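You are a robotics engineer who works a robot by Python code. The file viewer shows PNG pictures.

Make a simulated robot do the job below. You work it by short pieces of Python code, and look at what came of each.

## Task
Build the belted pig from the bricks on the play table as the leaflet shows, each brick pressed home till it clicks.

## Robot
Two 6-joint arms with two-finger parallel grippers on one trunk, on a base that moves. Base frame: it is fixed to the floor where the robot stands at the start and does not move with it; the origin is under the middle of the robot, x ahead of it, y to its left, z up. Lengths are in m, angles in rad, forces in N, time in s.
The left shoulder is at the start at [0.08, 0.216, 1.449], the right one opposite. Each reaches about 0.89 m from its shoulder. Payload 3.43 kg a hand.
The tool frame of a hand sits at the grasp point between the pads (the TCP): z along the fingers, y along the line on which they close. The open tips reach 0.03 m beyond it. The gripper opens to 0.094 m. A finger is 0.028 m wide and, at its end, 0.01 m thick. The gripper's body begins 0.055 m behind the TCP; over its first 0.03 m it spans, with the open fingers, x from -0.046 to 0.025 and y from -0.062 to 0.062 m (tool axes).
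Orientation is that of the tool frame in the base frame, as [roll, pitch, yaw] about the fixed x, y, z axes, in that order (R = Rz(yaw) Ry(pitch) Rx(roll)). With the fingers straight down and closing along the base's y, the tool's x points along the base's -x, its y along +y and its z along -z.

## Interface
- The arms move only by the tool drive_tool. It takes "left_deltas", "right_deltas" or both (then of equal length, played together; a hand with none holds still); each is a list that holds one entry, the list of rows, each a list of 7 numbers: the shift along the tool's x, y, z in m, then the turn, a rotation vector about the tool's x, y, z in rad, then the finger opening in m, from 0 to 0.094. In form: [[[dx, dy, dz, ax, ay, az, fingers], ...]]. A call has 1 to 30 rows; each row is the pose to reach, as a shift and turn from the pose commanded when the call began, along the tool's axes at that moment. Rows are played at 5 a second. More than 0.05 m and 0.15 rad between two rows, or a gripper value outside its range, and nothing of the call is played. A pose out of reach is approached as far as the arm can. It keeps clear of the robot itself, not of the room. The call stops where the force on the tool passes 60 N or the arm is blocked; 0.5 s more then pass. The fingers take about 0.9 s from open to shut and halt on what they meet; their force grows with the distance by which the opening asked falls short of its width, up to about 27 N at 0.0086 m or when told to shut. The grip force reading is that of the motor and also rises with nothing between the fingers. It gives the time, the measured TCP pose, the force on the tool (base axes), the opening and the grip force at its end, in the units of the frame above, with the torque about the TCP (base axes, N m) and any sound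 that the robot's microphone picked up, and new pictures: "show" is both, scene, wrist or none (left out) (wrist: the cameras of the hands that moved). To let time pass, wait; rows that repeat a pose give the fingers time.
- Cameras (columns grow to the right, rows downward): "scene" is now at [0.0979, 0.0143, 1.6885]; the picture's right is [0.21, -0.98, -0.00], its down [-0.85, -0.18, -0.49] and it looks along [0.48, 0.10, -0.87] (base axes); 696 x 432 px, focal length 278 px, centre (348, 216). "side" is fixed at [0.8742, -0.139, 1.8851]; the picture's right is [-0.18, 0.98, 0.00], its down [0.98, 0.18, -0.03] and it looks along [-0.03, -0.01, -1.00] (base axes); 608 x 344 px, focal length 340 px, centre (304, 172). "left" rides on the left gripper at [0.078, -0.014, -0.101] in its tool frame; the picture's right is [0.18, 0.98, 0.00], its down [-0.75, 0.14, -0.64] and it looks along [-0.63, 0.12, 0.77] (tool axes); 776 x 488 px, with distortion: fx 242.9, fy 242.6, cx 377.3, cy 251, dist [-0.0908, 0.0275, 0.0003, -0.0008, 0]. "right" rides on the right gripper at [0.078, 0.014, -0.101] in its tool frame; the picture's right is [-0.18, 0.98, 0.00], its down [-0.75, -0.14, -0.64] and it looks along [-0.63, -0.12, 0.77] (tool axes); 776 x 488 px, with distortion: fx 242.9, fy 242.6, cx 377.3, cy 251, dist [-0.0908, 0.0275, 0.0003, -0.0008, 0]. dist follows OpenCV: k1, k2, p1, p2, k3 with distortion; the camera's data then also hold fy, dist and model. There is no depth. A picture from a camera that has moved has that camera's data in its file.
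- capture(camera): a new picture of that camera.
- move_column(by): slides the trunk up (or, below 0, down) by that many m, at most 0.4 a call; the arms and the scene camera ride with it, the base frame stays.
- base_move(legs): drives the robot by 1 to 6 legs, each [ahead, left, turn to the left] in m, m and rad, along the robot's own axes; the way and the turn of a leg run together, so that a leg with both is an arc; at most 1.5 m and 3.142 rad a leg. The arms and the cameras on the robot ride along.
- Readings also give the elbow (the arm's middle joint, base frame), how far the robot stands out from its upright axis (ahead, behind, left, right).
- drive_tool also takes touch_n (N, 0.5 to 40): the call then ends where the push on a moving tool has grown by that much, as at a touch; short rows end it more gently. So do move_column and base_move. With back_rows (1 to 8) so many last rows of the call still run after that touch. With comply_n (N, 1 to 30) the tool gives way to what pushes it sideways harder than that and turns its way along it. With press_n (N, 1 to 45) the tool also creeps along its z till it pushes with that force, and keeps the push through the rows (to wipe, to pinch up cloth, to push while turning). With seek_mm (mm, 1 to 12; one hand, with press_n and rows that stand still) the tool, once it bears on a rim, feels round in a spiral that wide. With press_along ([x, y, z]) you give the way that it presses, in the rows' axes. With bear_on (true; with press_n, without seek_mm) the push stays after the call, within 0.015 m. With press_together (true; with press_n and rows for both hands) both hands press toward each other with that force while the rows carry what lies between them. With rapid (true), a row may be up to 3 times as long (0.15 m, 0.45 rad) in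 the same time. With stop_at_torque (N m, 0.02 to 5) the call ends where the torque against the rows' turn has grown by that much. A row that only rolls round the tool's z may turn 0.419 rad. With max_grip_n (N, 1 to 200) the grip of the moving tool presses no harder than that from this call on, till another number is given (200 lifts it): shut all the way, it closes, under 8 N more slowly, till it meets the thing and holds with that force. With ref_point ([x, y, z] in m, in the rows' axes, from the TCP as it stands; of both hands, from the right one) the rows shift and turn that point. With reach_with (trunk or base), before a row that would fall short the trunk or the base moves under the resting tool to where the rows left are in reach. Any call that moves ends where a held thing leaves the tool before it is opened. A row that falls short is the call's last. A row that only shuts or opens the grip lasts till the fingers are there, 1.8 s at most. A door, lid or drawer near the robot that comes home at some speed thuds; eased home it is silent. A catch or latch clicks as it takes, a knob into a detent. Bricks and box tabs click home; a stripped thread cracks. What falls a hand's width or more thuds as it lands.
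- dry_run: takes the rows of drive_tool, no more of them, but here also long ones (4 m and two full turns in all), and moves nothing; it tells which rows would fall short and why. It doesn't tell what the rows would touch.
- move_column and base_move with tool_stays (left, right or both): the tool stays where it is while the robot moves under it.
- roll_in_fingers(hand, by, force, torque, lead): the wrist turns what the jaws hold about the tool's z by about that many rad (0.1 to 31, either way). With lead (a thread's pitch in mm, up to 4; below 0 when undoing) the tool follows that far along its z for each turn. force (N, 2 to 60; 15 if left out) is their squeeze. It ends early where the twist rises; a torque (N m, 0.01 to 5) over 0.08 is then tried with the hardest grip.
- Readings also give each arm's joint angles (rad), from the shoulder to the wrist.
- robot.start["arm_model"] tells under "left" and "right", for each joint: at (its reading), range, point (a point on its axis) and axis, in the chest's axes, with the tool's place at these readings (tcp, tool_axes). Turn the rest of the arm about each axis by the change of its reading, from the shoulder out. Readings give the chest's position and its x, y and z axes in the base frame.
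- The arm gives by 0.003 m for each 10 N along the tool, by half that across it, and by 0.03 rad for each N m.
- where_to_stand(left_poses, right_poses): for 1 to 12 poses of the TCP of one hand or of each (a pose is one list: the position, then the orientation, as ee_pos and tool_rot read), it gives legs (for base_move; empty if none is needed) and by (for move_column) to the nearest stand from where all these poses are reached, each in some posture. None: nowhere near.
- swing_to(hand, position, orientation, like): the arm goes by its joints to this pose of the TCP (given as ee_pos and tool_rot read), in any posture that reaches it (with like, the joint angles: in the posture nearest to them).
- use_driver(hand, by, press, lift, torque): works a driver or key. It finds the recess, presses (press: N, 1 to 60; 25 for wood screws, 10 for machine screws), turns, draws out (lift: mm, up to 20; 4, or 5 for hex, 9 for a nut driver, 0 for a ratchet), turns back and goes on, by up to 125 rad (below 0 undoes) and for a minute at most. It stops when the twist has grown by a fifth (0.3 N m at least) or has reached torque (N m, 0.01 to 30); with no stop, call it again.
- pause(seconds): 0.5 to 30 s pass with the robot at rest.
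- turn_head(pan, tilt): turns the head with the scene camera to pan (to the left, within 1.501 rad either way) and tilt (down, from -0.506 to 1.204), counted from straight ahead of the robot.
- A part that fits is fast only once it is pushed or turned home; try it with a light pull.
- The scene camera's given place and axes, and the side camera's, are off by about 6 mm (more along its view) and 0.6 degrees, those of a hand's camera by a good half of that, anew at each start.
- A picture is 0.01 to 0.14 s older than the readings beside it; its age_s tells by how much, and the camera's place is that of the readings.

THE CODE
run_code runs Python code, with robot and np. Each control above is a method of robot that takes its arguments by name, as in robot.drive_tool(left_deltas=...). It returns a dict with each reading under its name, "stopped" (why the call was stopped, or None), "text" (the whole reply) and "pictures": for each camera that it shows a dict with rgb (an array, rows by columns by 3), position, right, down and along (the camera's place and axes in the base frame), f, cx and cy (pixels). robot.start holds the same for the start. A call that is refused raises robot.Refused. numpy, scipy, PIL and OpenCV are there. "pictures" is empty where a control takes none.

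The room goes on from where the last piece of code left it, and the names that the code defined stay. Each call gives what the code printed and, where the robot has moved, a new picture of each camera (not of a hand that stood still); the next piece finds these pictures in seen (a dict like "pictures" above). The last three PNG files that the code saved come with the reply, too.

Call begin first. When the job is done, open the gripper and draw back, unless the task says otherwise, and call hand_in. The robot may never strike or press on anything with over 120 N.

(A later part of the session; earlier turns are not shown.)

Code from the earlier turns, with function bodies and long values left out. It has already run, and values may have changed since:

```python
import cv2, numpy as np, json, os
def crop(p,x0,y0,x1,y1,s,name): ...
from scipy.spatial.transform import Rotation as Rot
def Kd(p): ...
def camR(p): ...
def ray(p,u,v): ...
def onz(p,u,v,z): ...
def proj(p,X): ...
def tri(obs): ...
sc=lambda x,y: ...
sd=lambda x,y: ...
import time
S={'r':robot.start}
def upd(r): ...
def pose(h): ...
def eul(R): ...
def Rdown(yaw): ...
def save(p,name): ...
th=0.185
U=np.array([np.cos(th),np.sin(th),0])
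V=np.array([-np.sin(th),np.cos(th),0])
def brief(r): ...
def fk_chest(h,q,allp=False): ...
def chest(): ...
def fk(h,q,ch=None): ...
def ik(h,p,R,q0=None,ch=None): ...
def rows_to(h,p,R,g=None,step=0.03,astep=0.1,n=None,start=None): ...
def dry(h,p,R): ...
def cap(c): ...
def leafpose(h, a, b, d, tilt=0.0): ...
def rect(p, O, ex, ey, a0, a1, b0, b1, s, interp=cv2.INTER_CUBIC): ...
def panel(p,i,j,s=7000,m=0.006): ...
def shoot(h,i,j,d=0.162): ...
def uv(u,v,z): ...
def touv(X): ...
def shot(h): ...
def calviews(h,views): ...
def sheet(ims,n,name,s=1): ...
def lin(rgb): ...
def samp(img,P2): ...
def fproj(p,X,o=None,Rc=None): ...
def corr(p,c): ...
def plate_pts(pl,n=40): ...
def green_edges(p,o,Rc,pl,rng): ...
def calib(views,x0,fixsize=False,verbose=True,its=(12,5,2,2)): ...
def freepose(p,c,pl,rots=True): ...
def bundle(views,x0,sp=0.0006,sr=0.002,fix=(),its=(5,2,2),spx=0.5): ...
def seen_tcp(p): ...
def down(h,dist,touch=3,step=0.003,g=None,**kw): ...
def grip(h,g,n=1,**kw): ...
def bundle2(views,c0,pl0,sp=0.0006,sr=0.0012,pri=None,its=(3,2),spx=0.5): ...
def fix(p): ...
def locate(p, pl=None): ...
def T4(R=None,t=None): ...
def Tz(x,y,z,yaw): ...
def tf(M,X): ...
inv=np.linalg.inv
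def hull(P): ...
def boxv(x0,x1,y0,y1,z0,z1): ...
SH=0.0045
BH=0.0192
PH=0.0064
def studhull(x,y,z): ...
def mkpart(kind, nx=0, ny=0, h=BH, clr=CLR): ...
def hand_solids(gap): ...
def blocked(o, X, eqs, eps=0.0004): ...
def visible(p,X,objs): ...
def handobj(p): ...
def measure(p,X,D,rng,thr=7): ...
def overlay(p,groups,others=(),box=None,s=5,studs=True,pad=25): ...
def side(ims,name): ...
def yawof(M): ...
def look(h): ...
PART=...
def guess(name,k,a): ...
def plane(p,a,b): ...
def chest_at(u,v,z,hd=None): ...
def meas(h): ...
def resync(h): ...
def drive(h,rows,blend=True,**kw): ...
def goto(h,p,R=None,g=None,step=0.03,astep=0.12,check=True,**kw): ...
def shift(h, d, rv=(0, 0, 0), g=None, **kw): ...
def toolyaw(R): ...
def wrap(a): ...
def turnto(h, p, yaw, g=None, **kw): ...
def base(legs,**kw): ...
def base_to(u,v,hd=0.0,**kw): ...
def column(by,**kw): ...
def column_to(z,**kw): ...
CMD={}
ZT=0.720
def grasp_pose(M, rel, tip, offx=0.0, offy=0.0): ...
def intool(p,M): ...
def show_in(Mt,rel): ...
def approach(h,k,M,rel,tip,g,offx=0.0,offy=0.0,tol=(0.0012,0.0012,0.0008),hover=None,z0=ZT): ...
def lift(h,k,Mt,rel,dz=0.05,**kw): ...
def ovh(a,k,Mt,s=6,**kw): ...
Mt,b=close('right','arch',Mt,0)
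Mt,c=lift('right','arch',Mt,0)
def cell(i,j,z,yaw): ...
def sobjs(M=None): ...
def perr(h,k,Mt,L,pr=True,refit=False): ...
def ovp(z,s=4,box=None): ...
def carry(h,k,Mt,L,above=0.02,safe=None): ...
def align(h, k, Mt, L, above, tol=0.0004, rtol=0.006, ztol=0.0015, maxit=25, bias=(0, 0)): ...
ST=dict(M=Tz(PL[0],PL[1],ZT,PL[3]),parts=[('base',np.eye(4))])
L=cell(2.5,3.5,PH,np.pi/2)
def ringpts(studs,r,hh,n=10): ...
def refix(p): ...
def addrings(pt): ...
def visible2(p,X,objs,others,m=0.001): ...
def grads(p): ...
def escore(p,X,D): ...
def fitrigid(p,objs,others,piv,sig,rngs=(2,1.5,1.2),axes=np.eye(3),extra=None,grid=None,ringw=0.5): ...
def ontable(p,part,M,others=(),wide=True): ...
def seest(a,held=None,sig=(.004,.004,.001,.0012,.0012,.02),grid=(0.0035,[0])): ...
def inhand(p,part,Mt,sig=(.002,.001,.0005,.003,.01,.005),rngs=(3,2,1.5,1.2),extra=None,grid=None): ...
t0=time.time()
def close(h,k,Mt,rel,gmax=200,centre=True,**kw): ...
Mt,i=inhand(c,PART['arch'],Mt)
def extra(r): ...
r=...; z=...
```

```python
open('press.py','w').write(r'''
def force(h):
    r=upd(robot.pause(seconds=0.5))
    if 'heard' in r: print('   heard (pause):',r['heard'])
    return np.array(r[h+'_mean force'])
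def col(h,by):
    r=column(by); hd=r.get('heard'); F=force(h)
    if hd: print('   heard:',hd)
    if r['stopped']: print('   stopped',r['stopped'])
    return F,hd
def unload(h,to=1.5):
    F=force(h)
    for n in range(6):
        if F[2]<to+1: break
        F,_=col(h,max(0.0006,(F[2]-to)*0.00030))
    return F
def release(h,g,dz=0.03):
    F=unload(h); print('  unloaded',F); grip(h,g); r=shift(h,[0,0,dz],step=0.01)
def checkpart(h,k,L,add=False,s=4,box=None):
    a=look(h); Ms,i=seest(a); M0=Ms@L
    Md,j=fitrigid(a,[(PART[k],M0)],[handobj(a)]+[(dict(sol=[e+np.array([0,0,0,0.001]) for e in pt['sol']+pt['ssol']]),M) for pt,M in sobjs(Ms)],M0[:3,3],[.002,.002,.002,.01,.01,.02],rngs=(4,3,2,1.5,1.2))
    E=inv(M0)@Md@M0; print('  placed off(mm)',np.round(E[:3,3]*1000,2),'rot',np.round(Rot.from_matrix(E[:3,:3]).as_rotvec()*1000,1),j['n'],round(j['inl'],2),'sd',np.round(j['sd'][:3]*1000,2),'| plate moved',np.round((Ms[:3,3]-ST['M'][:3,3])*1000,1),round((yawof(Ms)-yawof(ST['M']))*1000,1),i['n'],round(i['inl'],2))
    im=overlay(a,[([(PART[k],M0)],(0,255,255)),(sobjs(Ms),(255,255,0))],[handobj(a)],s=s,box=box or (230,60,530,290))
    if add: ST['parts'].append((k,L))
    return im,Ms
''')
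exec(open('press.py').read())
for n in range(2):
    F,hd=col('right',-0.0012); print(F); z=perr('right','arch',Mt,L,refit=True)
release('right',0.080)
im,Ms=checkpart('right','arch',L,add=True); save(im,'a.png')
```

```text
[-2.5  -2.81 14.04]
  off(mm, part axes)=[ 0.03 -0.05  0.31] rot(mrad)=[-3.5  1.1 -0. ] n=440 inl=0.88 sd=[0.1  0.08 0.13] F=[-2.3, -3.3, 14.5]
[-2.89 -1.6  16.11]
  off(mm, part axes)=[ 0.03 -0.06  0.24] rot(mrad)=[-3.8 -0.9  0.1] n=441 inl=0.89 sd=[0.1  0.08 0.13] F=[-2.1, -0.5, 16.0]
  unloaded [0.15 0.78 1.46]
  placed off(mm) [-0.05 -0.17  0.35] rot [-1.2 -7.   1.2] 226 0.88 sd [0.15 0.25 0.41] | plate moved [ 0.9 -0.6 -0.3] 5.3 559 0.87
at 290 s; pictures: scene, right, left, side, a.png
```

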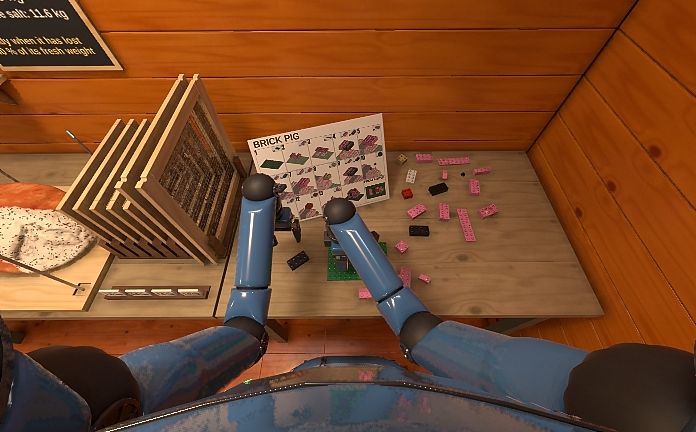

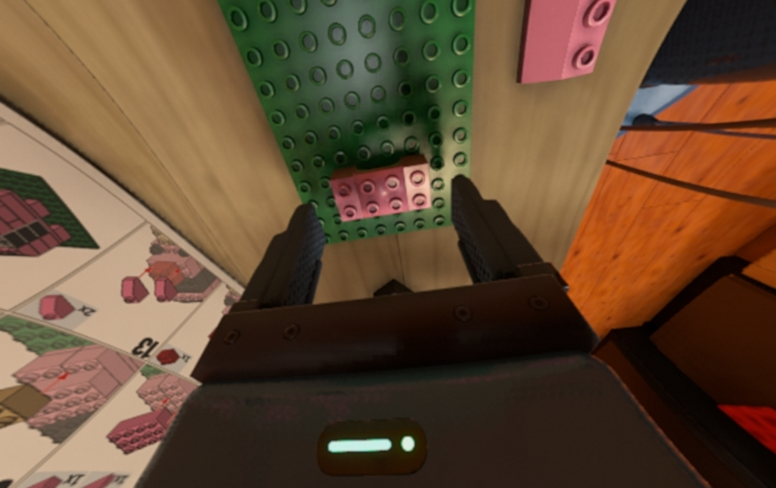

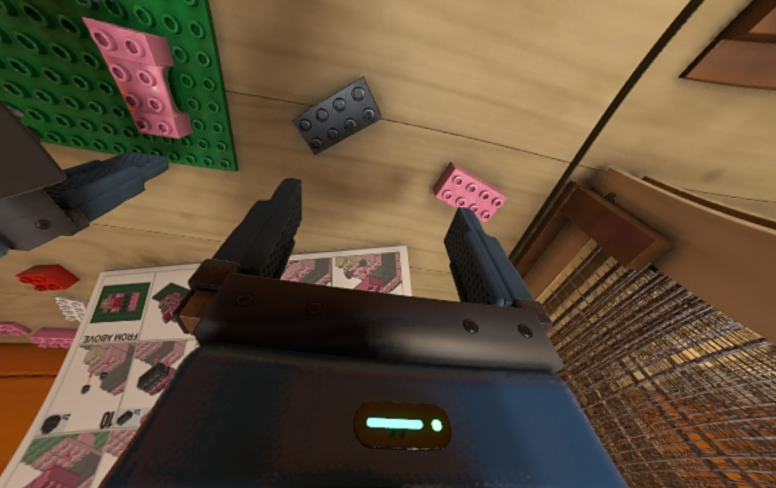

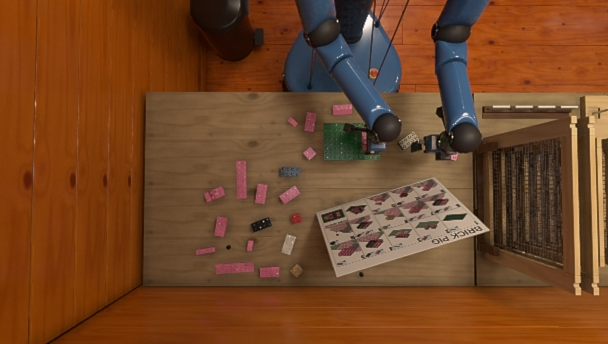

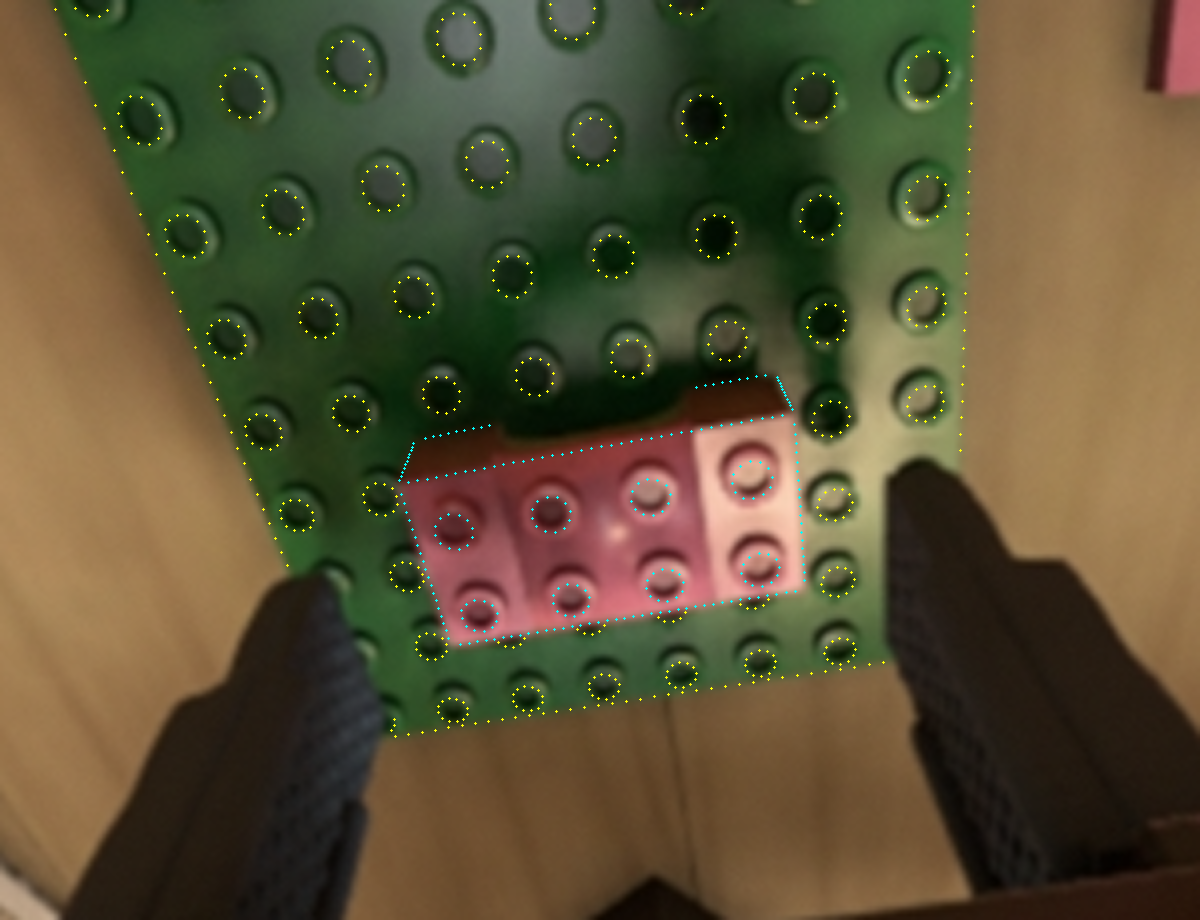

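```python
ST['M']=Tz(*((Ms[:2,3]+ST['M'][:2,3])/2),ZT,(yawof(Ms)+yawof(ST['M']))/2)
shift('right',[0,0,0.03]); turnto('right',uv(0.70,-0.45,0.83),th)
def approach(h,k,M,rel,tip,g,offx=0.0,offy=0.0,tol=(0.0012,0.0012,0.0008),hover=None,z0=ZT,others=()):
    part=PART[k]; M=M.copy(); M[2,3]=z0; p,R=grasp_pose(M,rel,tip,offx,offy)
    hz=z0+BH+SH+0.03+0.012 if hover is None else hover
    turnto(h,[p[0],p[1],max(hz,CMD[h][2,3])],toolyaw(R),g=g); goto(h,[p[0],p[1],hz],R)
    a=look(h); M,i=ontable(a,part,M,others); print(' hover fit',touv(M[:3,3]),round(yawof(M)-th,3),i['n'],round(i['inl'],2))
    if i['inl']<0.6 or i['n']<0.6*i['nv']: save(overlay(a,[([(part,M)],(0,255,255))],[handobj(a)]),'a.png'); raise RuntimeError('bad fit')
    M=Tz(M[0,3],M[1,3],z0,yawof(M)); p,R=grasp_pose(M,rel,tip,offx,offy); goto(h,[p[0],p[1],hz],R)
    r=goto(h,p+[0,0,0.002 if tip<0.004 else 0],R,step=0.008,touch_n=6)
    if r['stopped']: raise RuntimeError('touched on the way down')
    for it in range(8):
        a=look(h); M[2,3]=z0; Md,i=fitrigid(a,[(part,M)],[handobj(a)]+list(others),M[:3,3],[.005,.005,.001,1e-4,1e-4,.05],rngs=(3,2,1.5,1.2),grid=(0.0028,[0])); M=Md@M
        Mt=intool(a,M); e=Mt[:3,3]-[offx,offy,0.03+tip]; print('  ',show_in(Mt,rel),i['n'],round(i['inl'],2))
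        if np.all(np.abs(e)<tol): break
        if np.all(np.abs(e[:2])<tol[:2]): column(-e[2],touch_n=5); continue
        w=a['Rt']@e*(0.7 if it<2 else 0.4)
        if np.linalg.norm(w)<0.0017: shift(h,[0,0,0.003]); w=w-[0,0,0.003]
        shift(h,w,step=0.008,touch_n=6)
    return M,Mt,a
def setdown(h,k,Mt,Mw,g):
    # put the held part on the table at pose Mw
    Tt=Mw@inv(Mt); p=Tt[:3,3]; yaw=toolyaw(Tt[:3,:3])
    turnto(h,[p[0],p[1],CMD[h][2,3]],yaw); goto(h,p+[0,0,0.006],Rdown(yaw),step=0.015)
    r=down(h,0.01,touch=2.5,step=0.001); print(' set down',r['stopped'] is not None,r[h+'_ee_pos'],r[h+'_wrist_force'])
    grip(h,g); shift(h,[0,0,0.05],step=0.015)
M,Mt,a=approach('left','b24',guess('2x4 f','b24',-0.285),0,0.008,0.080)
Mt,b=close('left','b24',Mt,0)
Mt,c=lift('left','b24',Mt,0,dz=0.07)
goto('left',uv(0.74,0.05,CMD['left'][2,3]),Rdown(th))
setdown('left','b24',Mt,T4(None,uv(0.805,-0.16,ZT))@Tz(0,0,0,th),0.080)
a=look('left'); Mf,i=ontable(a,PART['b24'],T4(None,uv(0.805,-0.16,ZT))@Tz(0,0,0,th)); print(touv(Mf[:3,3]),yawof(Mf)-th,i['inl'])
POS={'2x4 f':Mf}
```

```text
hover fit [0.7312 0.1932 0.7198] -0.281 257 1.0
   in tool: xyz=[-2.27  0.21 38.06] rot(mrad)=[ 3.  -5.9 -5.7] 251 0.96
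   in tool: xyz=[ 0.04  0.63 38.09] rot(mrad)=[ 2.2 -7.2 -4.1] 253 0.96
 gap 0.0626 grip 26.7 F [-0.5, -0.3, 0.1] in tool: xyz=[-0.24  0.02 37.95] rot(mrad)=[ 0.2 -7.9 -1.2] 215 0.95
 lifted gap 0.0626 in tool: xyz=[-0.31  0.02 37.98] rot(mrad)=[ 0.3 -8.5 -2.4] 209 0.92 [0.16 0.12 0.27 1.95 1.96 3.07]
 set down True [0.8212, -0.0103, 0.7583] [0.2, 0.8, 1.0]
[ 0.805  -0.1606  0.7196] 0.006159062851177011 0.9883268482490273
at 312 s; pictures: scene, right, left, side
```

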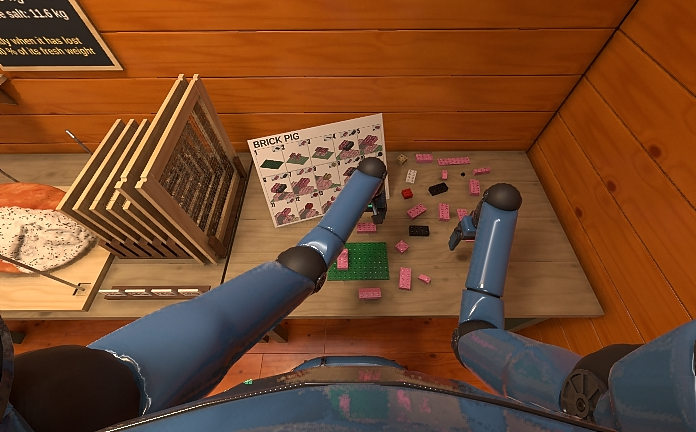

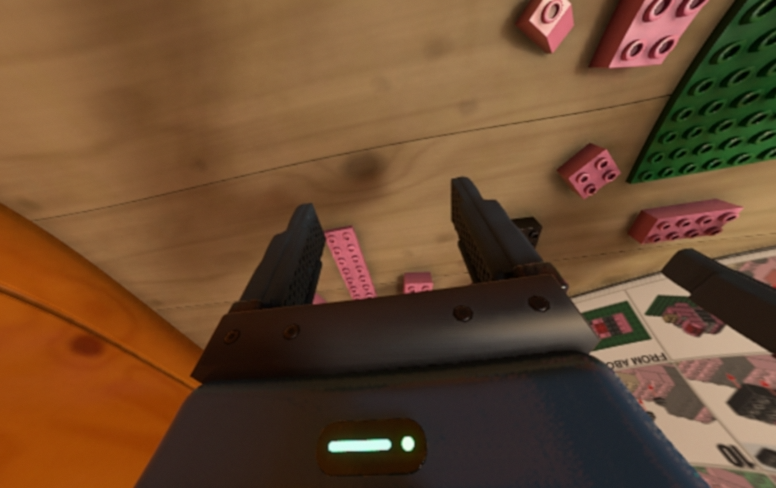

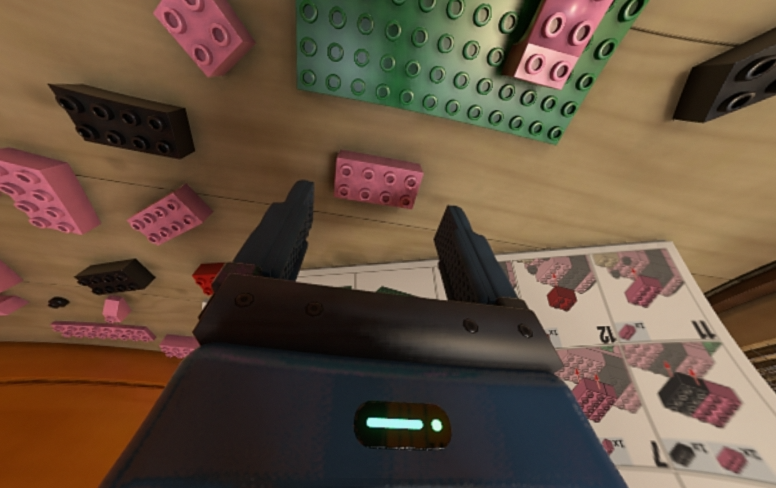

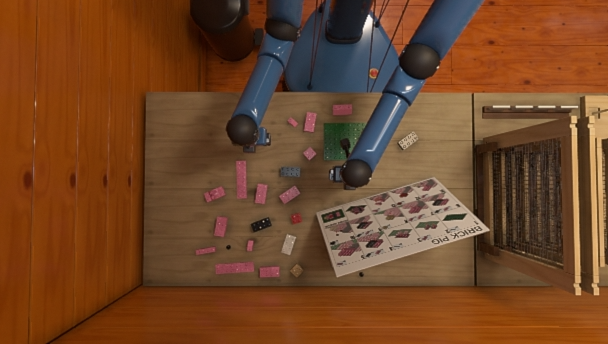

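```python
goto('left',uv(0.72,0.0,0.83),Rdown(th))
column_to(1.42)
def shoulder(h):
    c,Rc=chest(); return c+Rc@np.array([0.0797,0.2157 if h=='left' else -0.2157,0])
sh=shoulder('left'); print(touv(sh),touv(CMD['left'][:3,3]))
zl=CMD['left'][2,3]-0.02
for ang,rad,dz in ((0,0.35,0),(0.5,0.33,0),(1.0,0.35,0),(1.5,0.42,0.01),(1.78,0.46,0.02),(1.78,0.56,0.06)):
    p=sh+rad*(np.cos(ang)*U+np.sin(ang)*V); p[2]=zl+dz; R=Rdown(th+ang); q,e=ik('left',p,R); print(touv(p),q,round(e,4))
    goto('left',p,R)
print(touv(S['r']['left_elbow']),S['r']['left_joint angles'])
r=upd(robot.turn_head(pan=0.9,tilt=0.9))
```

```text
chest 1.4194 None
[0.3033 0.1135 1.4194] [0.7221 0.0014 0.9429]
[0.6533 0.1135 0.9229] [ 0.0026  0.0032  0.      1.9064  0.     -1.9096 -0.0001] 0.0
[0.5929 0.2717 0.9229] [ 0.5038 -0.0511  0.      1.9655  0.0004 -1.9144 -0.0011] 0.0
[0.4924 0.408  0.9229] [ 1.0027  0.0032  0.      1.9065  0.     -1.9096 -0.0002] 0.0
[0.333  0.5325 0.9329] [ 1.5024  0.1963  0.      1.7008 -0.0002 -1.8969  0.    ] 0.0
[0.2078 0.5635 0.9429] [ 1.7826  0.3121  0.      1.5691  0.     -1.8814 -0.0001] 0.0
[0.187  0.6613 0.9829] [ 1.7831  0.6278  0.      1.1841  0.0002 -1.8119 -0.0005] 0.0
[0.2551 0.3531 1.1481] [1.785, 0.627, 0.0, 1.185, 0.002, -1.813, -0.007]
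at 327 s; pictures: scene, right, left, side
```

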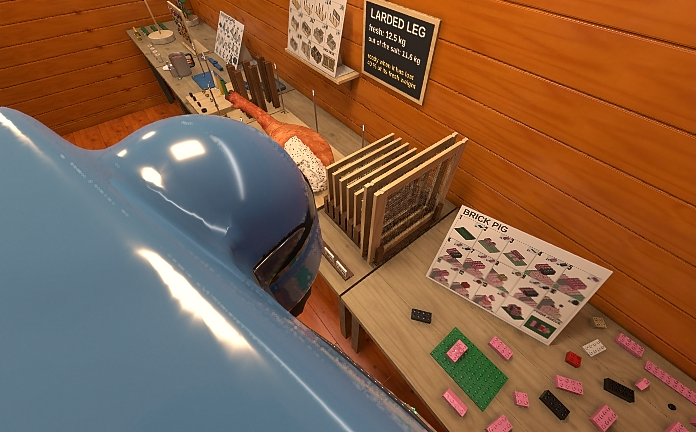

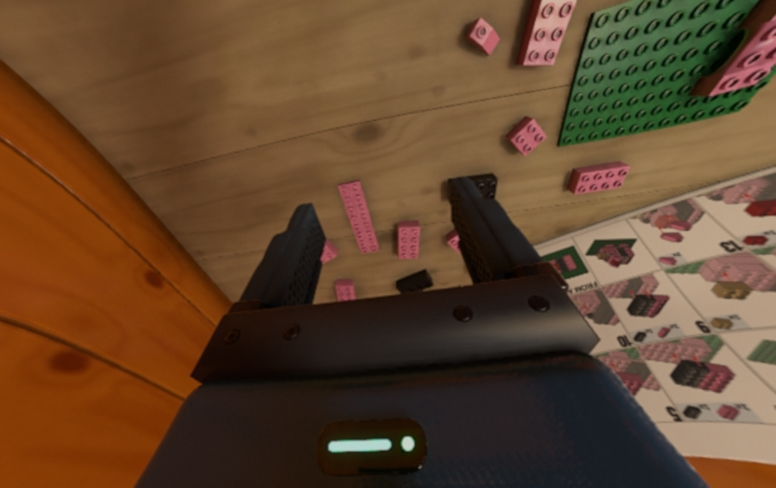

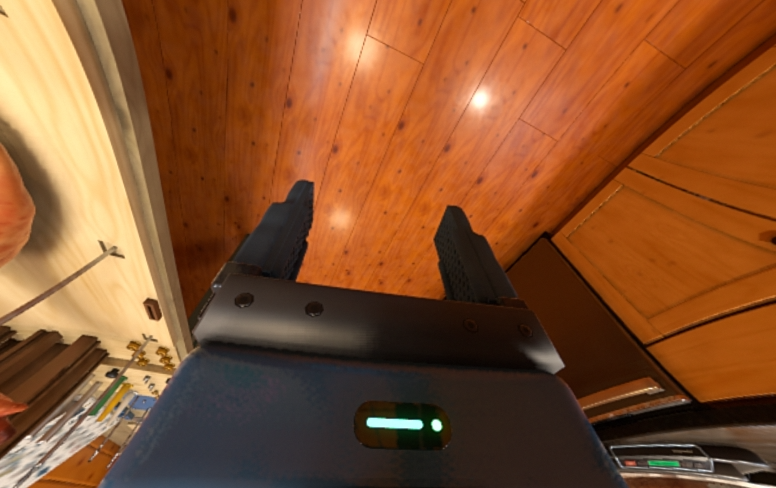

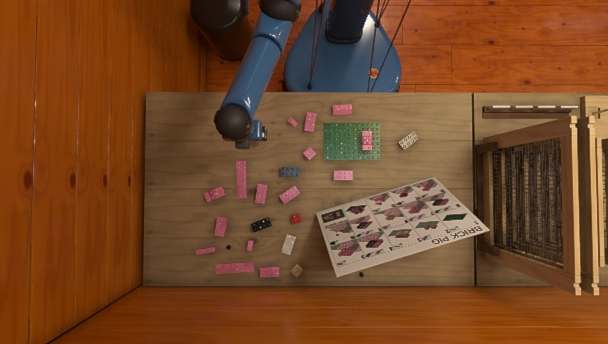

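```python
r=base_to(0.41,-0.1,touch_n=10)
r=base_to(0.41,-0.22,touch_n=10)
r=upd(robot.turn_head(pan=-0.1,tilt=1.1)); print(r['text'])
```

```text
base [ 0.4047 -0.1026] -0.003 None
base [ 0.4129 -0.2207] -0.002 None
clock: 335.8
left_ee_pos: [0.27, 0.6017, 0.983]
left_tool_rot: [-3.141, 0.001, -1.18]
left_wrist_force: [0.2, 0.3, 0.9]
left_moment: [0.01, 0.02, 0.01]
left_finger_gap: 0.0792
left_grasp_force: 0.1
left_joint angles: [1.785, 0.625, 0.0, 1.187, 0.002, -1.813, -0.007]
left_elbow: [0.3921, 0.3098, 1.1493]
right_ee_pos: [0.976, -0.3954, 0.944]
right_tool_rot: [-3.136, -0.003, -2.96]
right_wrist_force: [0.1, 0.1, 0.1]
right_moment: [-0.04, -0.02, -0.03]
right_finger_gap: 0.0798
right_grasp_force: 0.1
right_joint angles: [0.318, 0.195, 0.0, 1.737, -0.007, -1.934, -0.319]
right_elbow: [0.6705, -0.3513, 1.0741]
trunk travel left (down, up): [-0.752, 0.088]
robot x, y, heading: [0.4464, -0.1407, 0.183]
stands out: [0.525, 0.406, 0.811, 0.401]
chest position: [0.4457, -0.1405, 1.4208]
chest axes: [[0.9834, 0.1815, -0.0001], [-0.1815, 0.9834, -0.0002], [0.0, 0.0002, 1.0]]
head pan, tilt: [-0.099, 1.098]
at 336 s; pictures: scene, right, left, side
```

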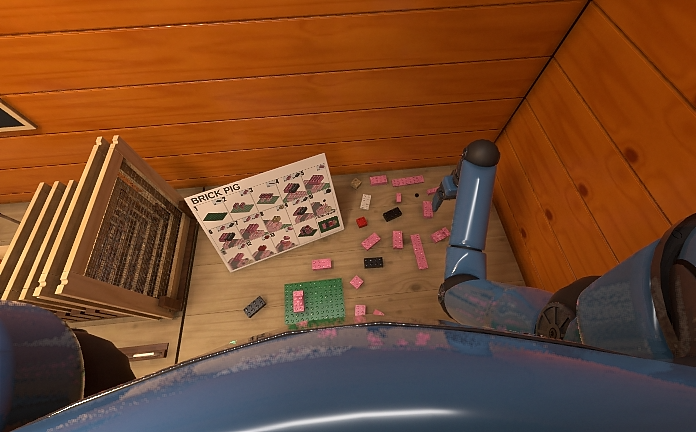

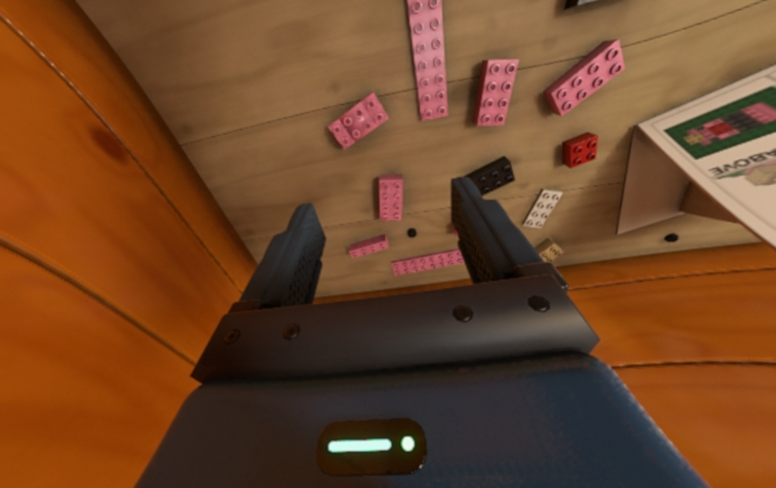

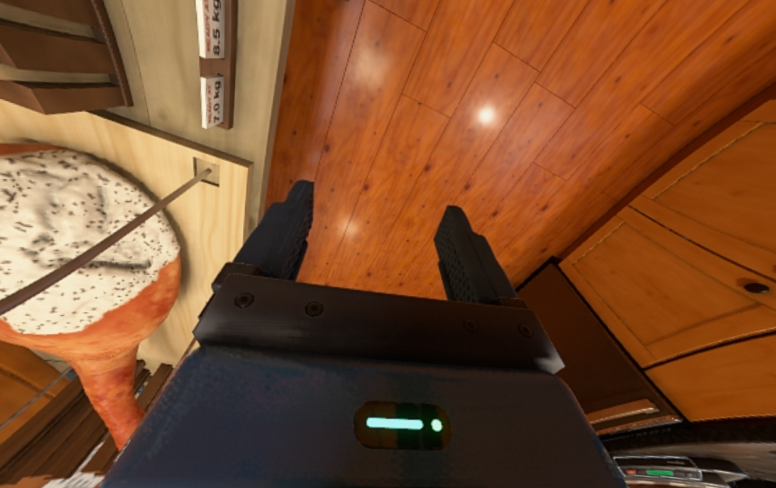

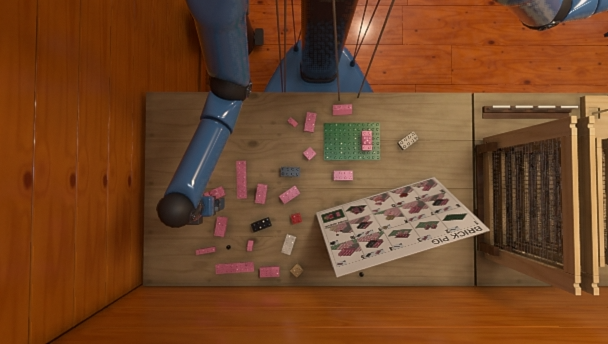

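```python
ps=cap('side'); crop(ps,250,40,400,130,5,'a.png')
r=base([[-0.015,0,0],[0,0,0.16]],touch_n=10)
ps=cap('side'); crop(ps,250,40,400,130,5,'b.png')
print(touv(shoulder('right')),touv(S['r']['left_elbow']))
```

```text
base [ 0.3977 -0.2208] 0.162 None
[ 0.5106 -0.4204  1.4201] [0.3551 0.2323 1.1479]
at 338 s; pictures: scene, right, left, side, a.png, b.png
```

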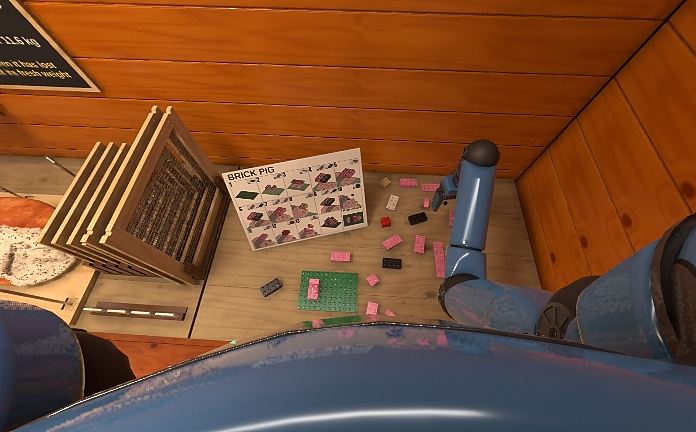

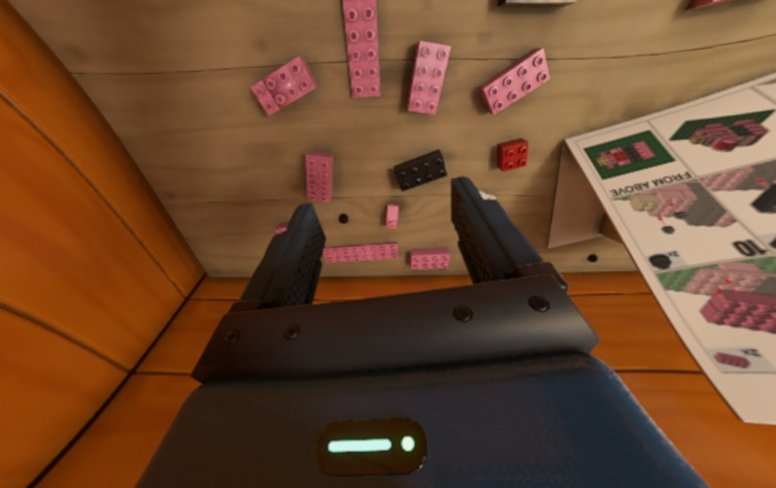

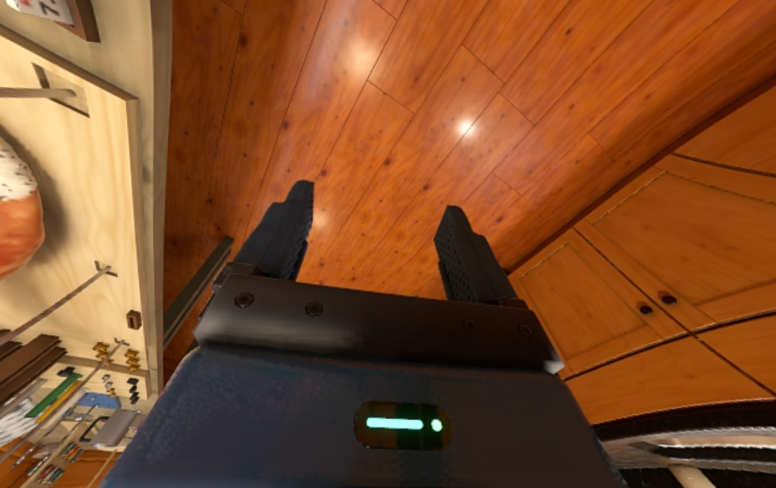

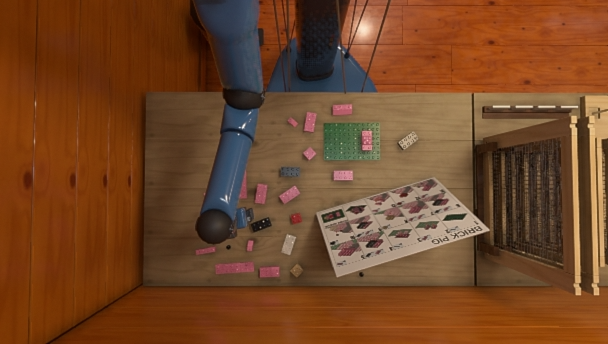

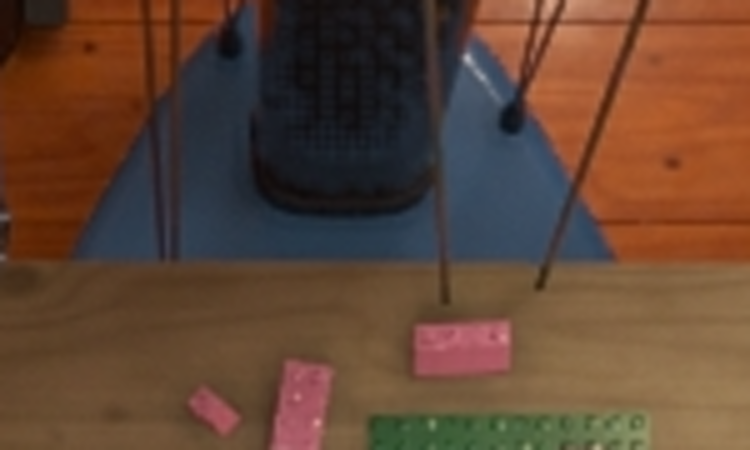

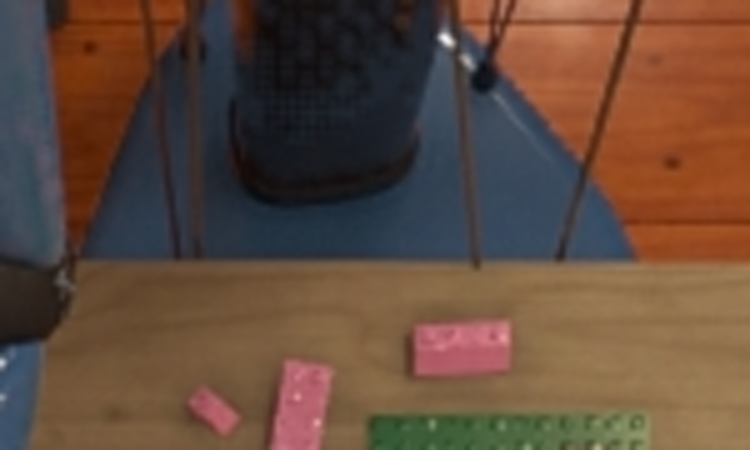

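```python
r=base([[-0.010,0,0]],touch_n=10)
def seat(h,k,Mt,L,fmax=35,more=5,refit=True):
    z=perr(h,k,Mt,L,pr=False); clicks=0
    for n in range(12):
        F,hd=col(h,-0.0012); z=perr(h,k,Mt,L); clicks+=bool(hd)
        if F[2]>2.5 or z['e'][2]<0.003: break
    if z['e'][2]>0.0041: print('  SITS ON TOP',F); return False,z
    for n in range(14):
        F,hd=col(h,-0.002); z=perr(h,k,z['Mt'],L,refit=refit); clicks+=bool(hd); print('     F',F,show_in(z['Mt'],0)[:34])
        if clicks or F[2]>fmax: break
    if clicks and more:
        F,hd=col(h,-more*0.0004); z=perr(h,k,z['Mt'],L,refit=refit); print('     F',F)
    return clicks>0,z
def sync_struct(Ms,k=0.5):
    ST['M']=Tz(*(k*Ms[:2,3]+(1-k)*ST['M'][:2,3]),ZT,k*yawof(Ms)+(1-k)*yawof(ST['M']))
turnto('right',uv(0.868,-0.596,0.90),th+0.45)
column_to(1.33)
M,Mt,a=approach('right','arch',guess('stack b','arch',0.45),0,0.008,0.080)
Mt,b=close('right','arch',Mt,0)
Mt,c=lift('right','arch',Mt,0,dz=0.05)
L=cell(6.5,3.5,PH,np.pi/2)
Tt=ST['M']@L@inv(Mt); print(ik('right',Tt[:3,3],Tt[:3,:3]),dry('right',Tt[:3,3]+[0,0,0.045],Tt[:3,:3]))
carry('right','arch',Mt,L,above=0.04)
z=perr('right','arch',Mt,L); save(ovp(z),'a.png'); print(touv(S['r']['right_elbow']),z['Ms'][:3,3]-ST['M'][:3,3],yawof(z['Ms']))
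```

```text
base [ 0.3883 -0.2193] 0.166 None
chest 1.3308 None
 hover fit [ 0.8681 -0.5927  0.7201] 0.396 199 0.89
   in tool: xyz=[ 0.27 -1.11 36.66] rot(mrad)=[1.5 2.8 6.3] 202 0.81
   in tool: xyz=[ 0.24 -1.05 37.9 ] rot(mrad)=[1.5 2.7 6.7] 208 0.85
 gap 0.0625 grip 27.3 F [0.0, 0.2, 0.4] in tool: xyz=[ 0.01 -0.17 37.8 ] rot(mrad)=[ 0.1  2.6 -0. ] 162 0.83
 lifted gap 0.0625 in tool: xyz=[-0.06 -0.19 37.8 ] rot(mrad)=[0.1 2.6 0.7] 176 0.8 [0.19 0.15 0.31 1.96 1.97 3.12]
(array([-0.814 , -0.0601,  0.    ,  1.7541,  0.0017, -1.6917, -0.6025]), np.float64(3.7339981734312226e-09)) every row is in reach
  off(mm, part axes)=[-0.81 -1.24 37.91] rot(mrad)=[ 5.3  7.2 -2.3] n=622 inl=0.83 sd=[0.09 0.08 0.16] F=[0.1, -1.2, 0.2]
[ 0.5114 -0.4048  0.9681] [-0.0001 -0.001  -0.    ] 0.1919791806852461
at 354 s; pictures: scene, right, left, side, a.png
```

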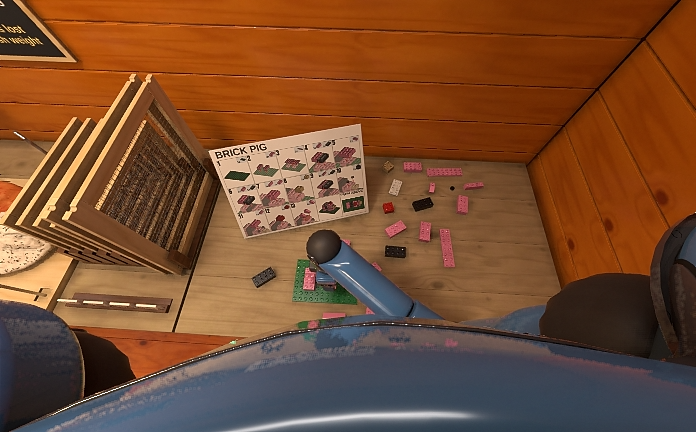

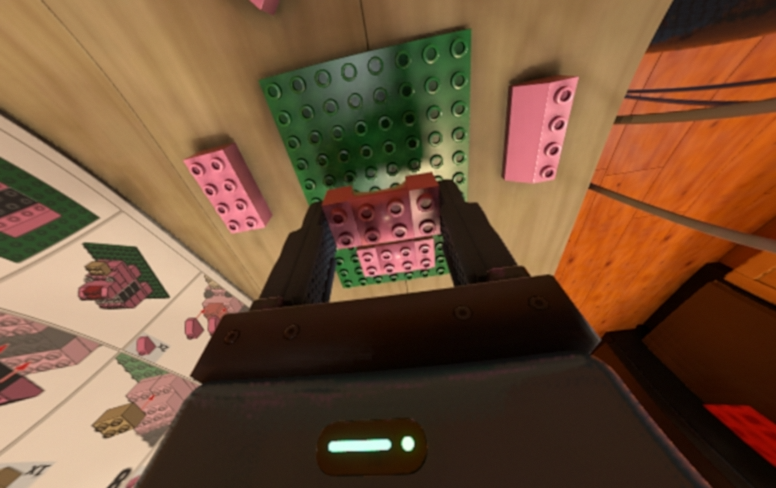

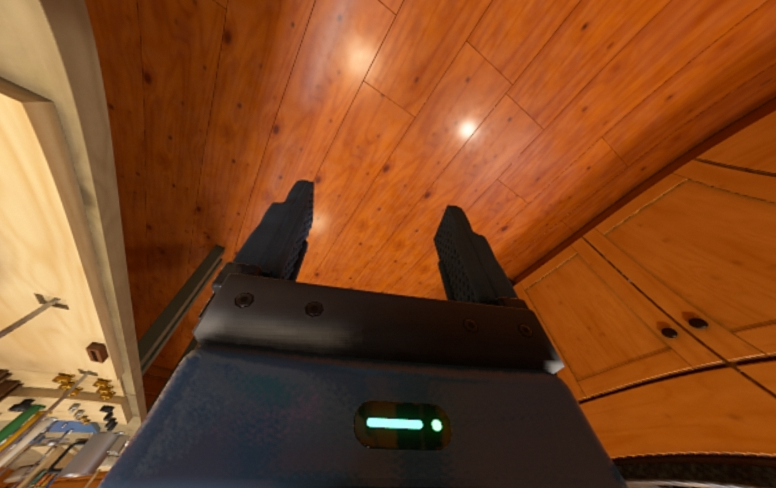

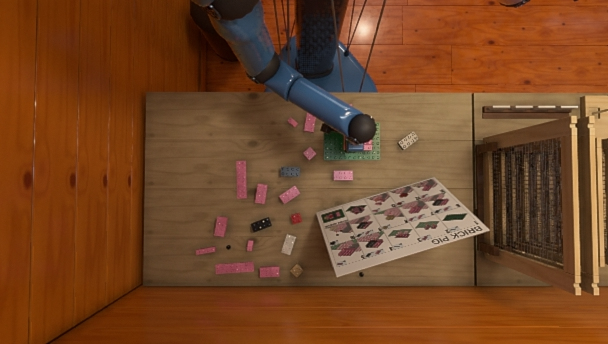

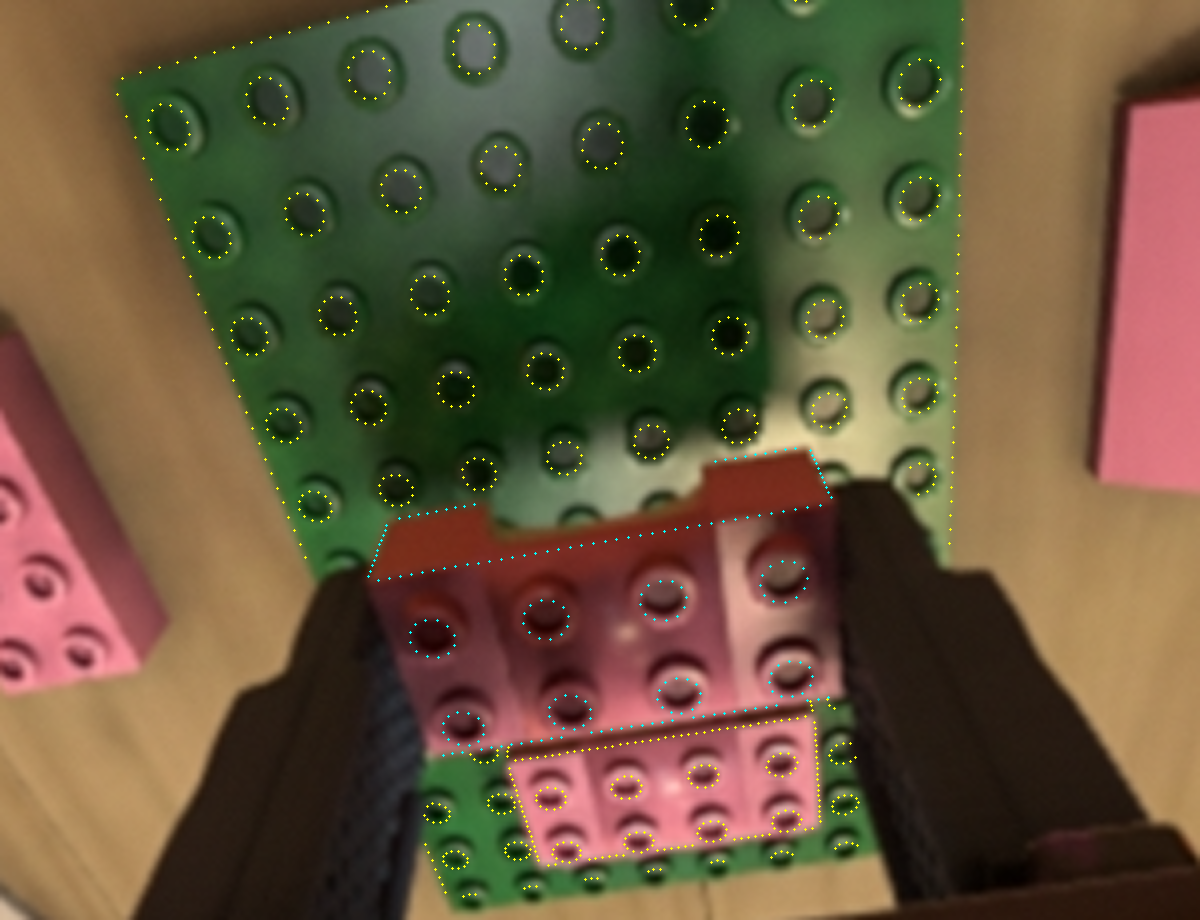

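```python
sync_struct(z['Ms'])
z=align('right','arch',Mt,L,0.0065,tol=0.0004,rtol=0.006)
ok,z=seat('right','arch',Mt,L); print(ok)
if ok:
    release('right',0.080); im,Ms=checkpart('right','arch',L,add=True); save(im,'a.png'); sync_struct(Ms)
```

```text
off(mm, part axes)=[-0.8  -1.24 37.9 ] rot(mrad)=[ 5.3  7.2 -2.3] n=624 inl=0.83 sd=[0.09 0.08 0.16] F=[0.1, -1.2, 0.2]
  off(mm, part axes)=[ 0.81 -0.49  6.49] rot(mrad)=[ 5.9  4.  -2.5] n=486 inl=0.87 sd=[0.08 0.06 0.13] F=[-0.2, -0.2, -0.1]
  off(mm, part axes)=[-0.93  0.21  6.57] rot(mrad)=[ 5.5  6.4 -2.2] n=480 inl=0.89 sd=[0.08 0.06 0.13] F=[0.8, -0.3, 0.2]
  off(mm, part axes)=[0.27 0.08 7.17] rot(mrad)=[ 4.5  8.  -2.3] n=479 inl=0.90 sd=[0.08 0.06 0.13] F=[-0.6, 0.8, 0.4]
  off(mm, part axes)=[0.44 0.05 5.6 ] rot(mrad)=[ 5.2  5.5 -2.1] n=486 inl=0.89 sd=[0.08 0.06 0.13] F=[0.1, -0.5, -0.1]
  off(mm, part axes)=[0.59 0.03 4.31] rot(mrad)=[ 3.5  5.9 -2.4] n=468 inl=0.89 sd=[0.08 0.06 0.14] F=[0.7, -0.6, -0.7]
  off(mm, part axes)=[ 0.26 -0.14  3.28] rot(mrad)=[ 5.6  6.  -0.2] n=448 inl=0.92 sd=[0.08 0.06 0.15] F=[0.0, 0.1, 0.6]
  off(mm, part axes)=[ 0.28 -0.14  2.99] rot(mrad)=[4.4 6.4 0. ] n=447 inl=0.91 sd=[0.08 0.06 0.15] F=[0.6, -0.7, 3.3]
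  off(mm, part axes)=[0.05 0.07 3.06] rot(mrad)=[ 0.6  5.5 -0.5] n=445 inl=0.91 sd=[0.08 0.06 0.15] F=[-0.6, -3.0, 8.7]
     F [-0.55 -1.65  7.75] in tool: xyz=[ 0.17 -0.05 37.4 ] r
  off(mm, part axes)=[-0.07  0.04  1.8 ] rot(mrad)=[ 1.6  5.5 -0.5] n=443 inl=0.89 sd=[0.08 0.06 0.15] F=[-0.4, -1.8, 8.7]
     F [-0.18 -1.7   8.25] in tool: xyz=[ 0.29 -0.04 37.15] r
   heard: click
  off(mm, part axes)=[-0.16  0.04  0.78] rot(mrad)=[ 1.2  5.8 -0.3] n=439 inl=0.91 sd=[0.08 0.06 0.15] F=[-0.7, -1.9, 11.1]
     F [-0.17 -2.57 10.49] in tool: xyz=[ 0.39 -0.01 36.98] r
  off(mm, part axes)=[-0.16 -0.04  0.69] rot(mrad)=[ 1.2  3.  -0.6] n=441 inl=0.90 sd=[0.08 0.05 0.14] F=[-2.2, -4.4, 15.7]
     F [-0.8  -3.45 15.7 ]
True
  unloaded [-0.15 -0.62  0.85]
  placed off(mm) [ 0.11 -0.18  0.26] rot [-1.8 -5.2  0.4] 228 0.88 sd [0.15 0.25 0.41] | plate moved [ 0.1  1.9 -0.5] -2.6 716 0.81
at 372 s; pictures: scene, right, left, side, a.png
```

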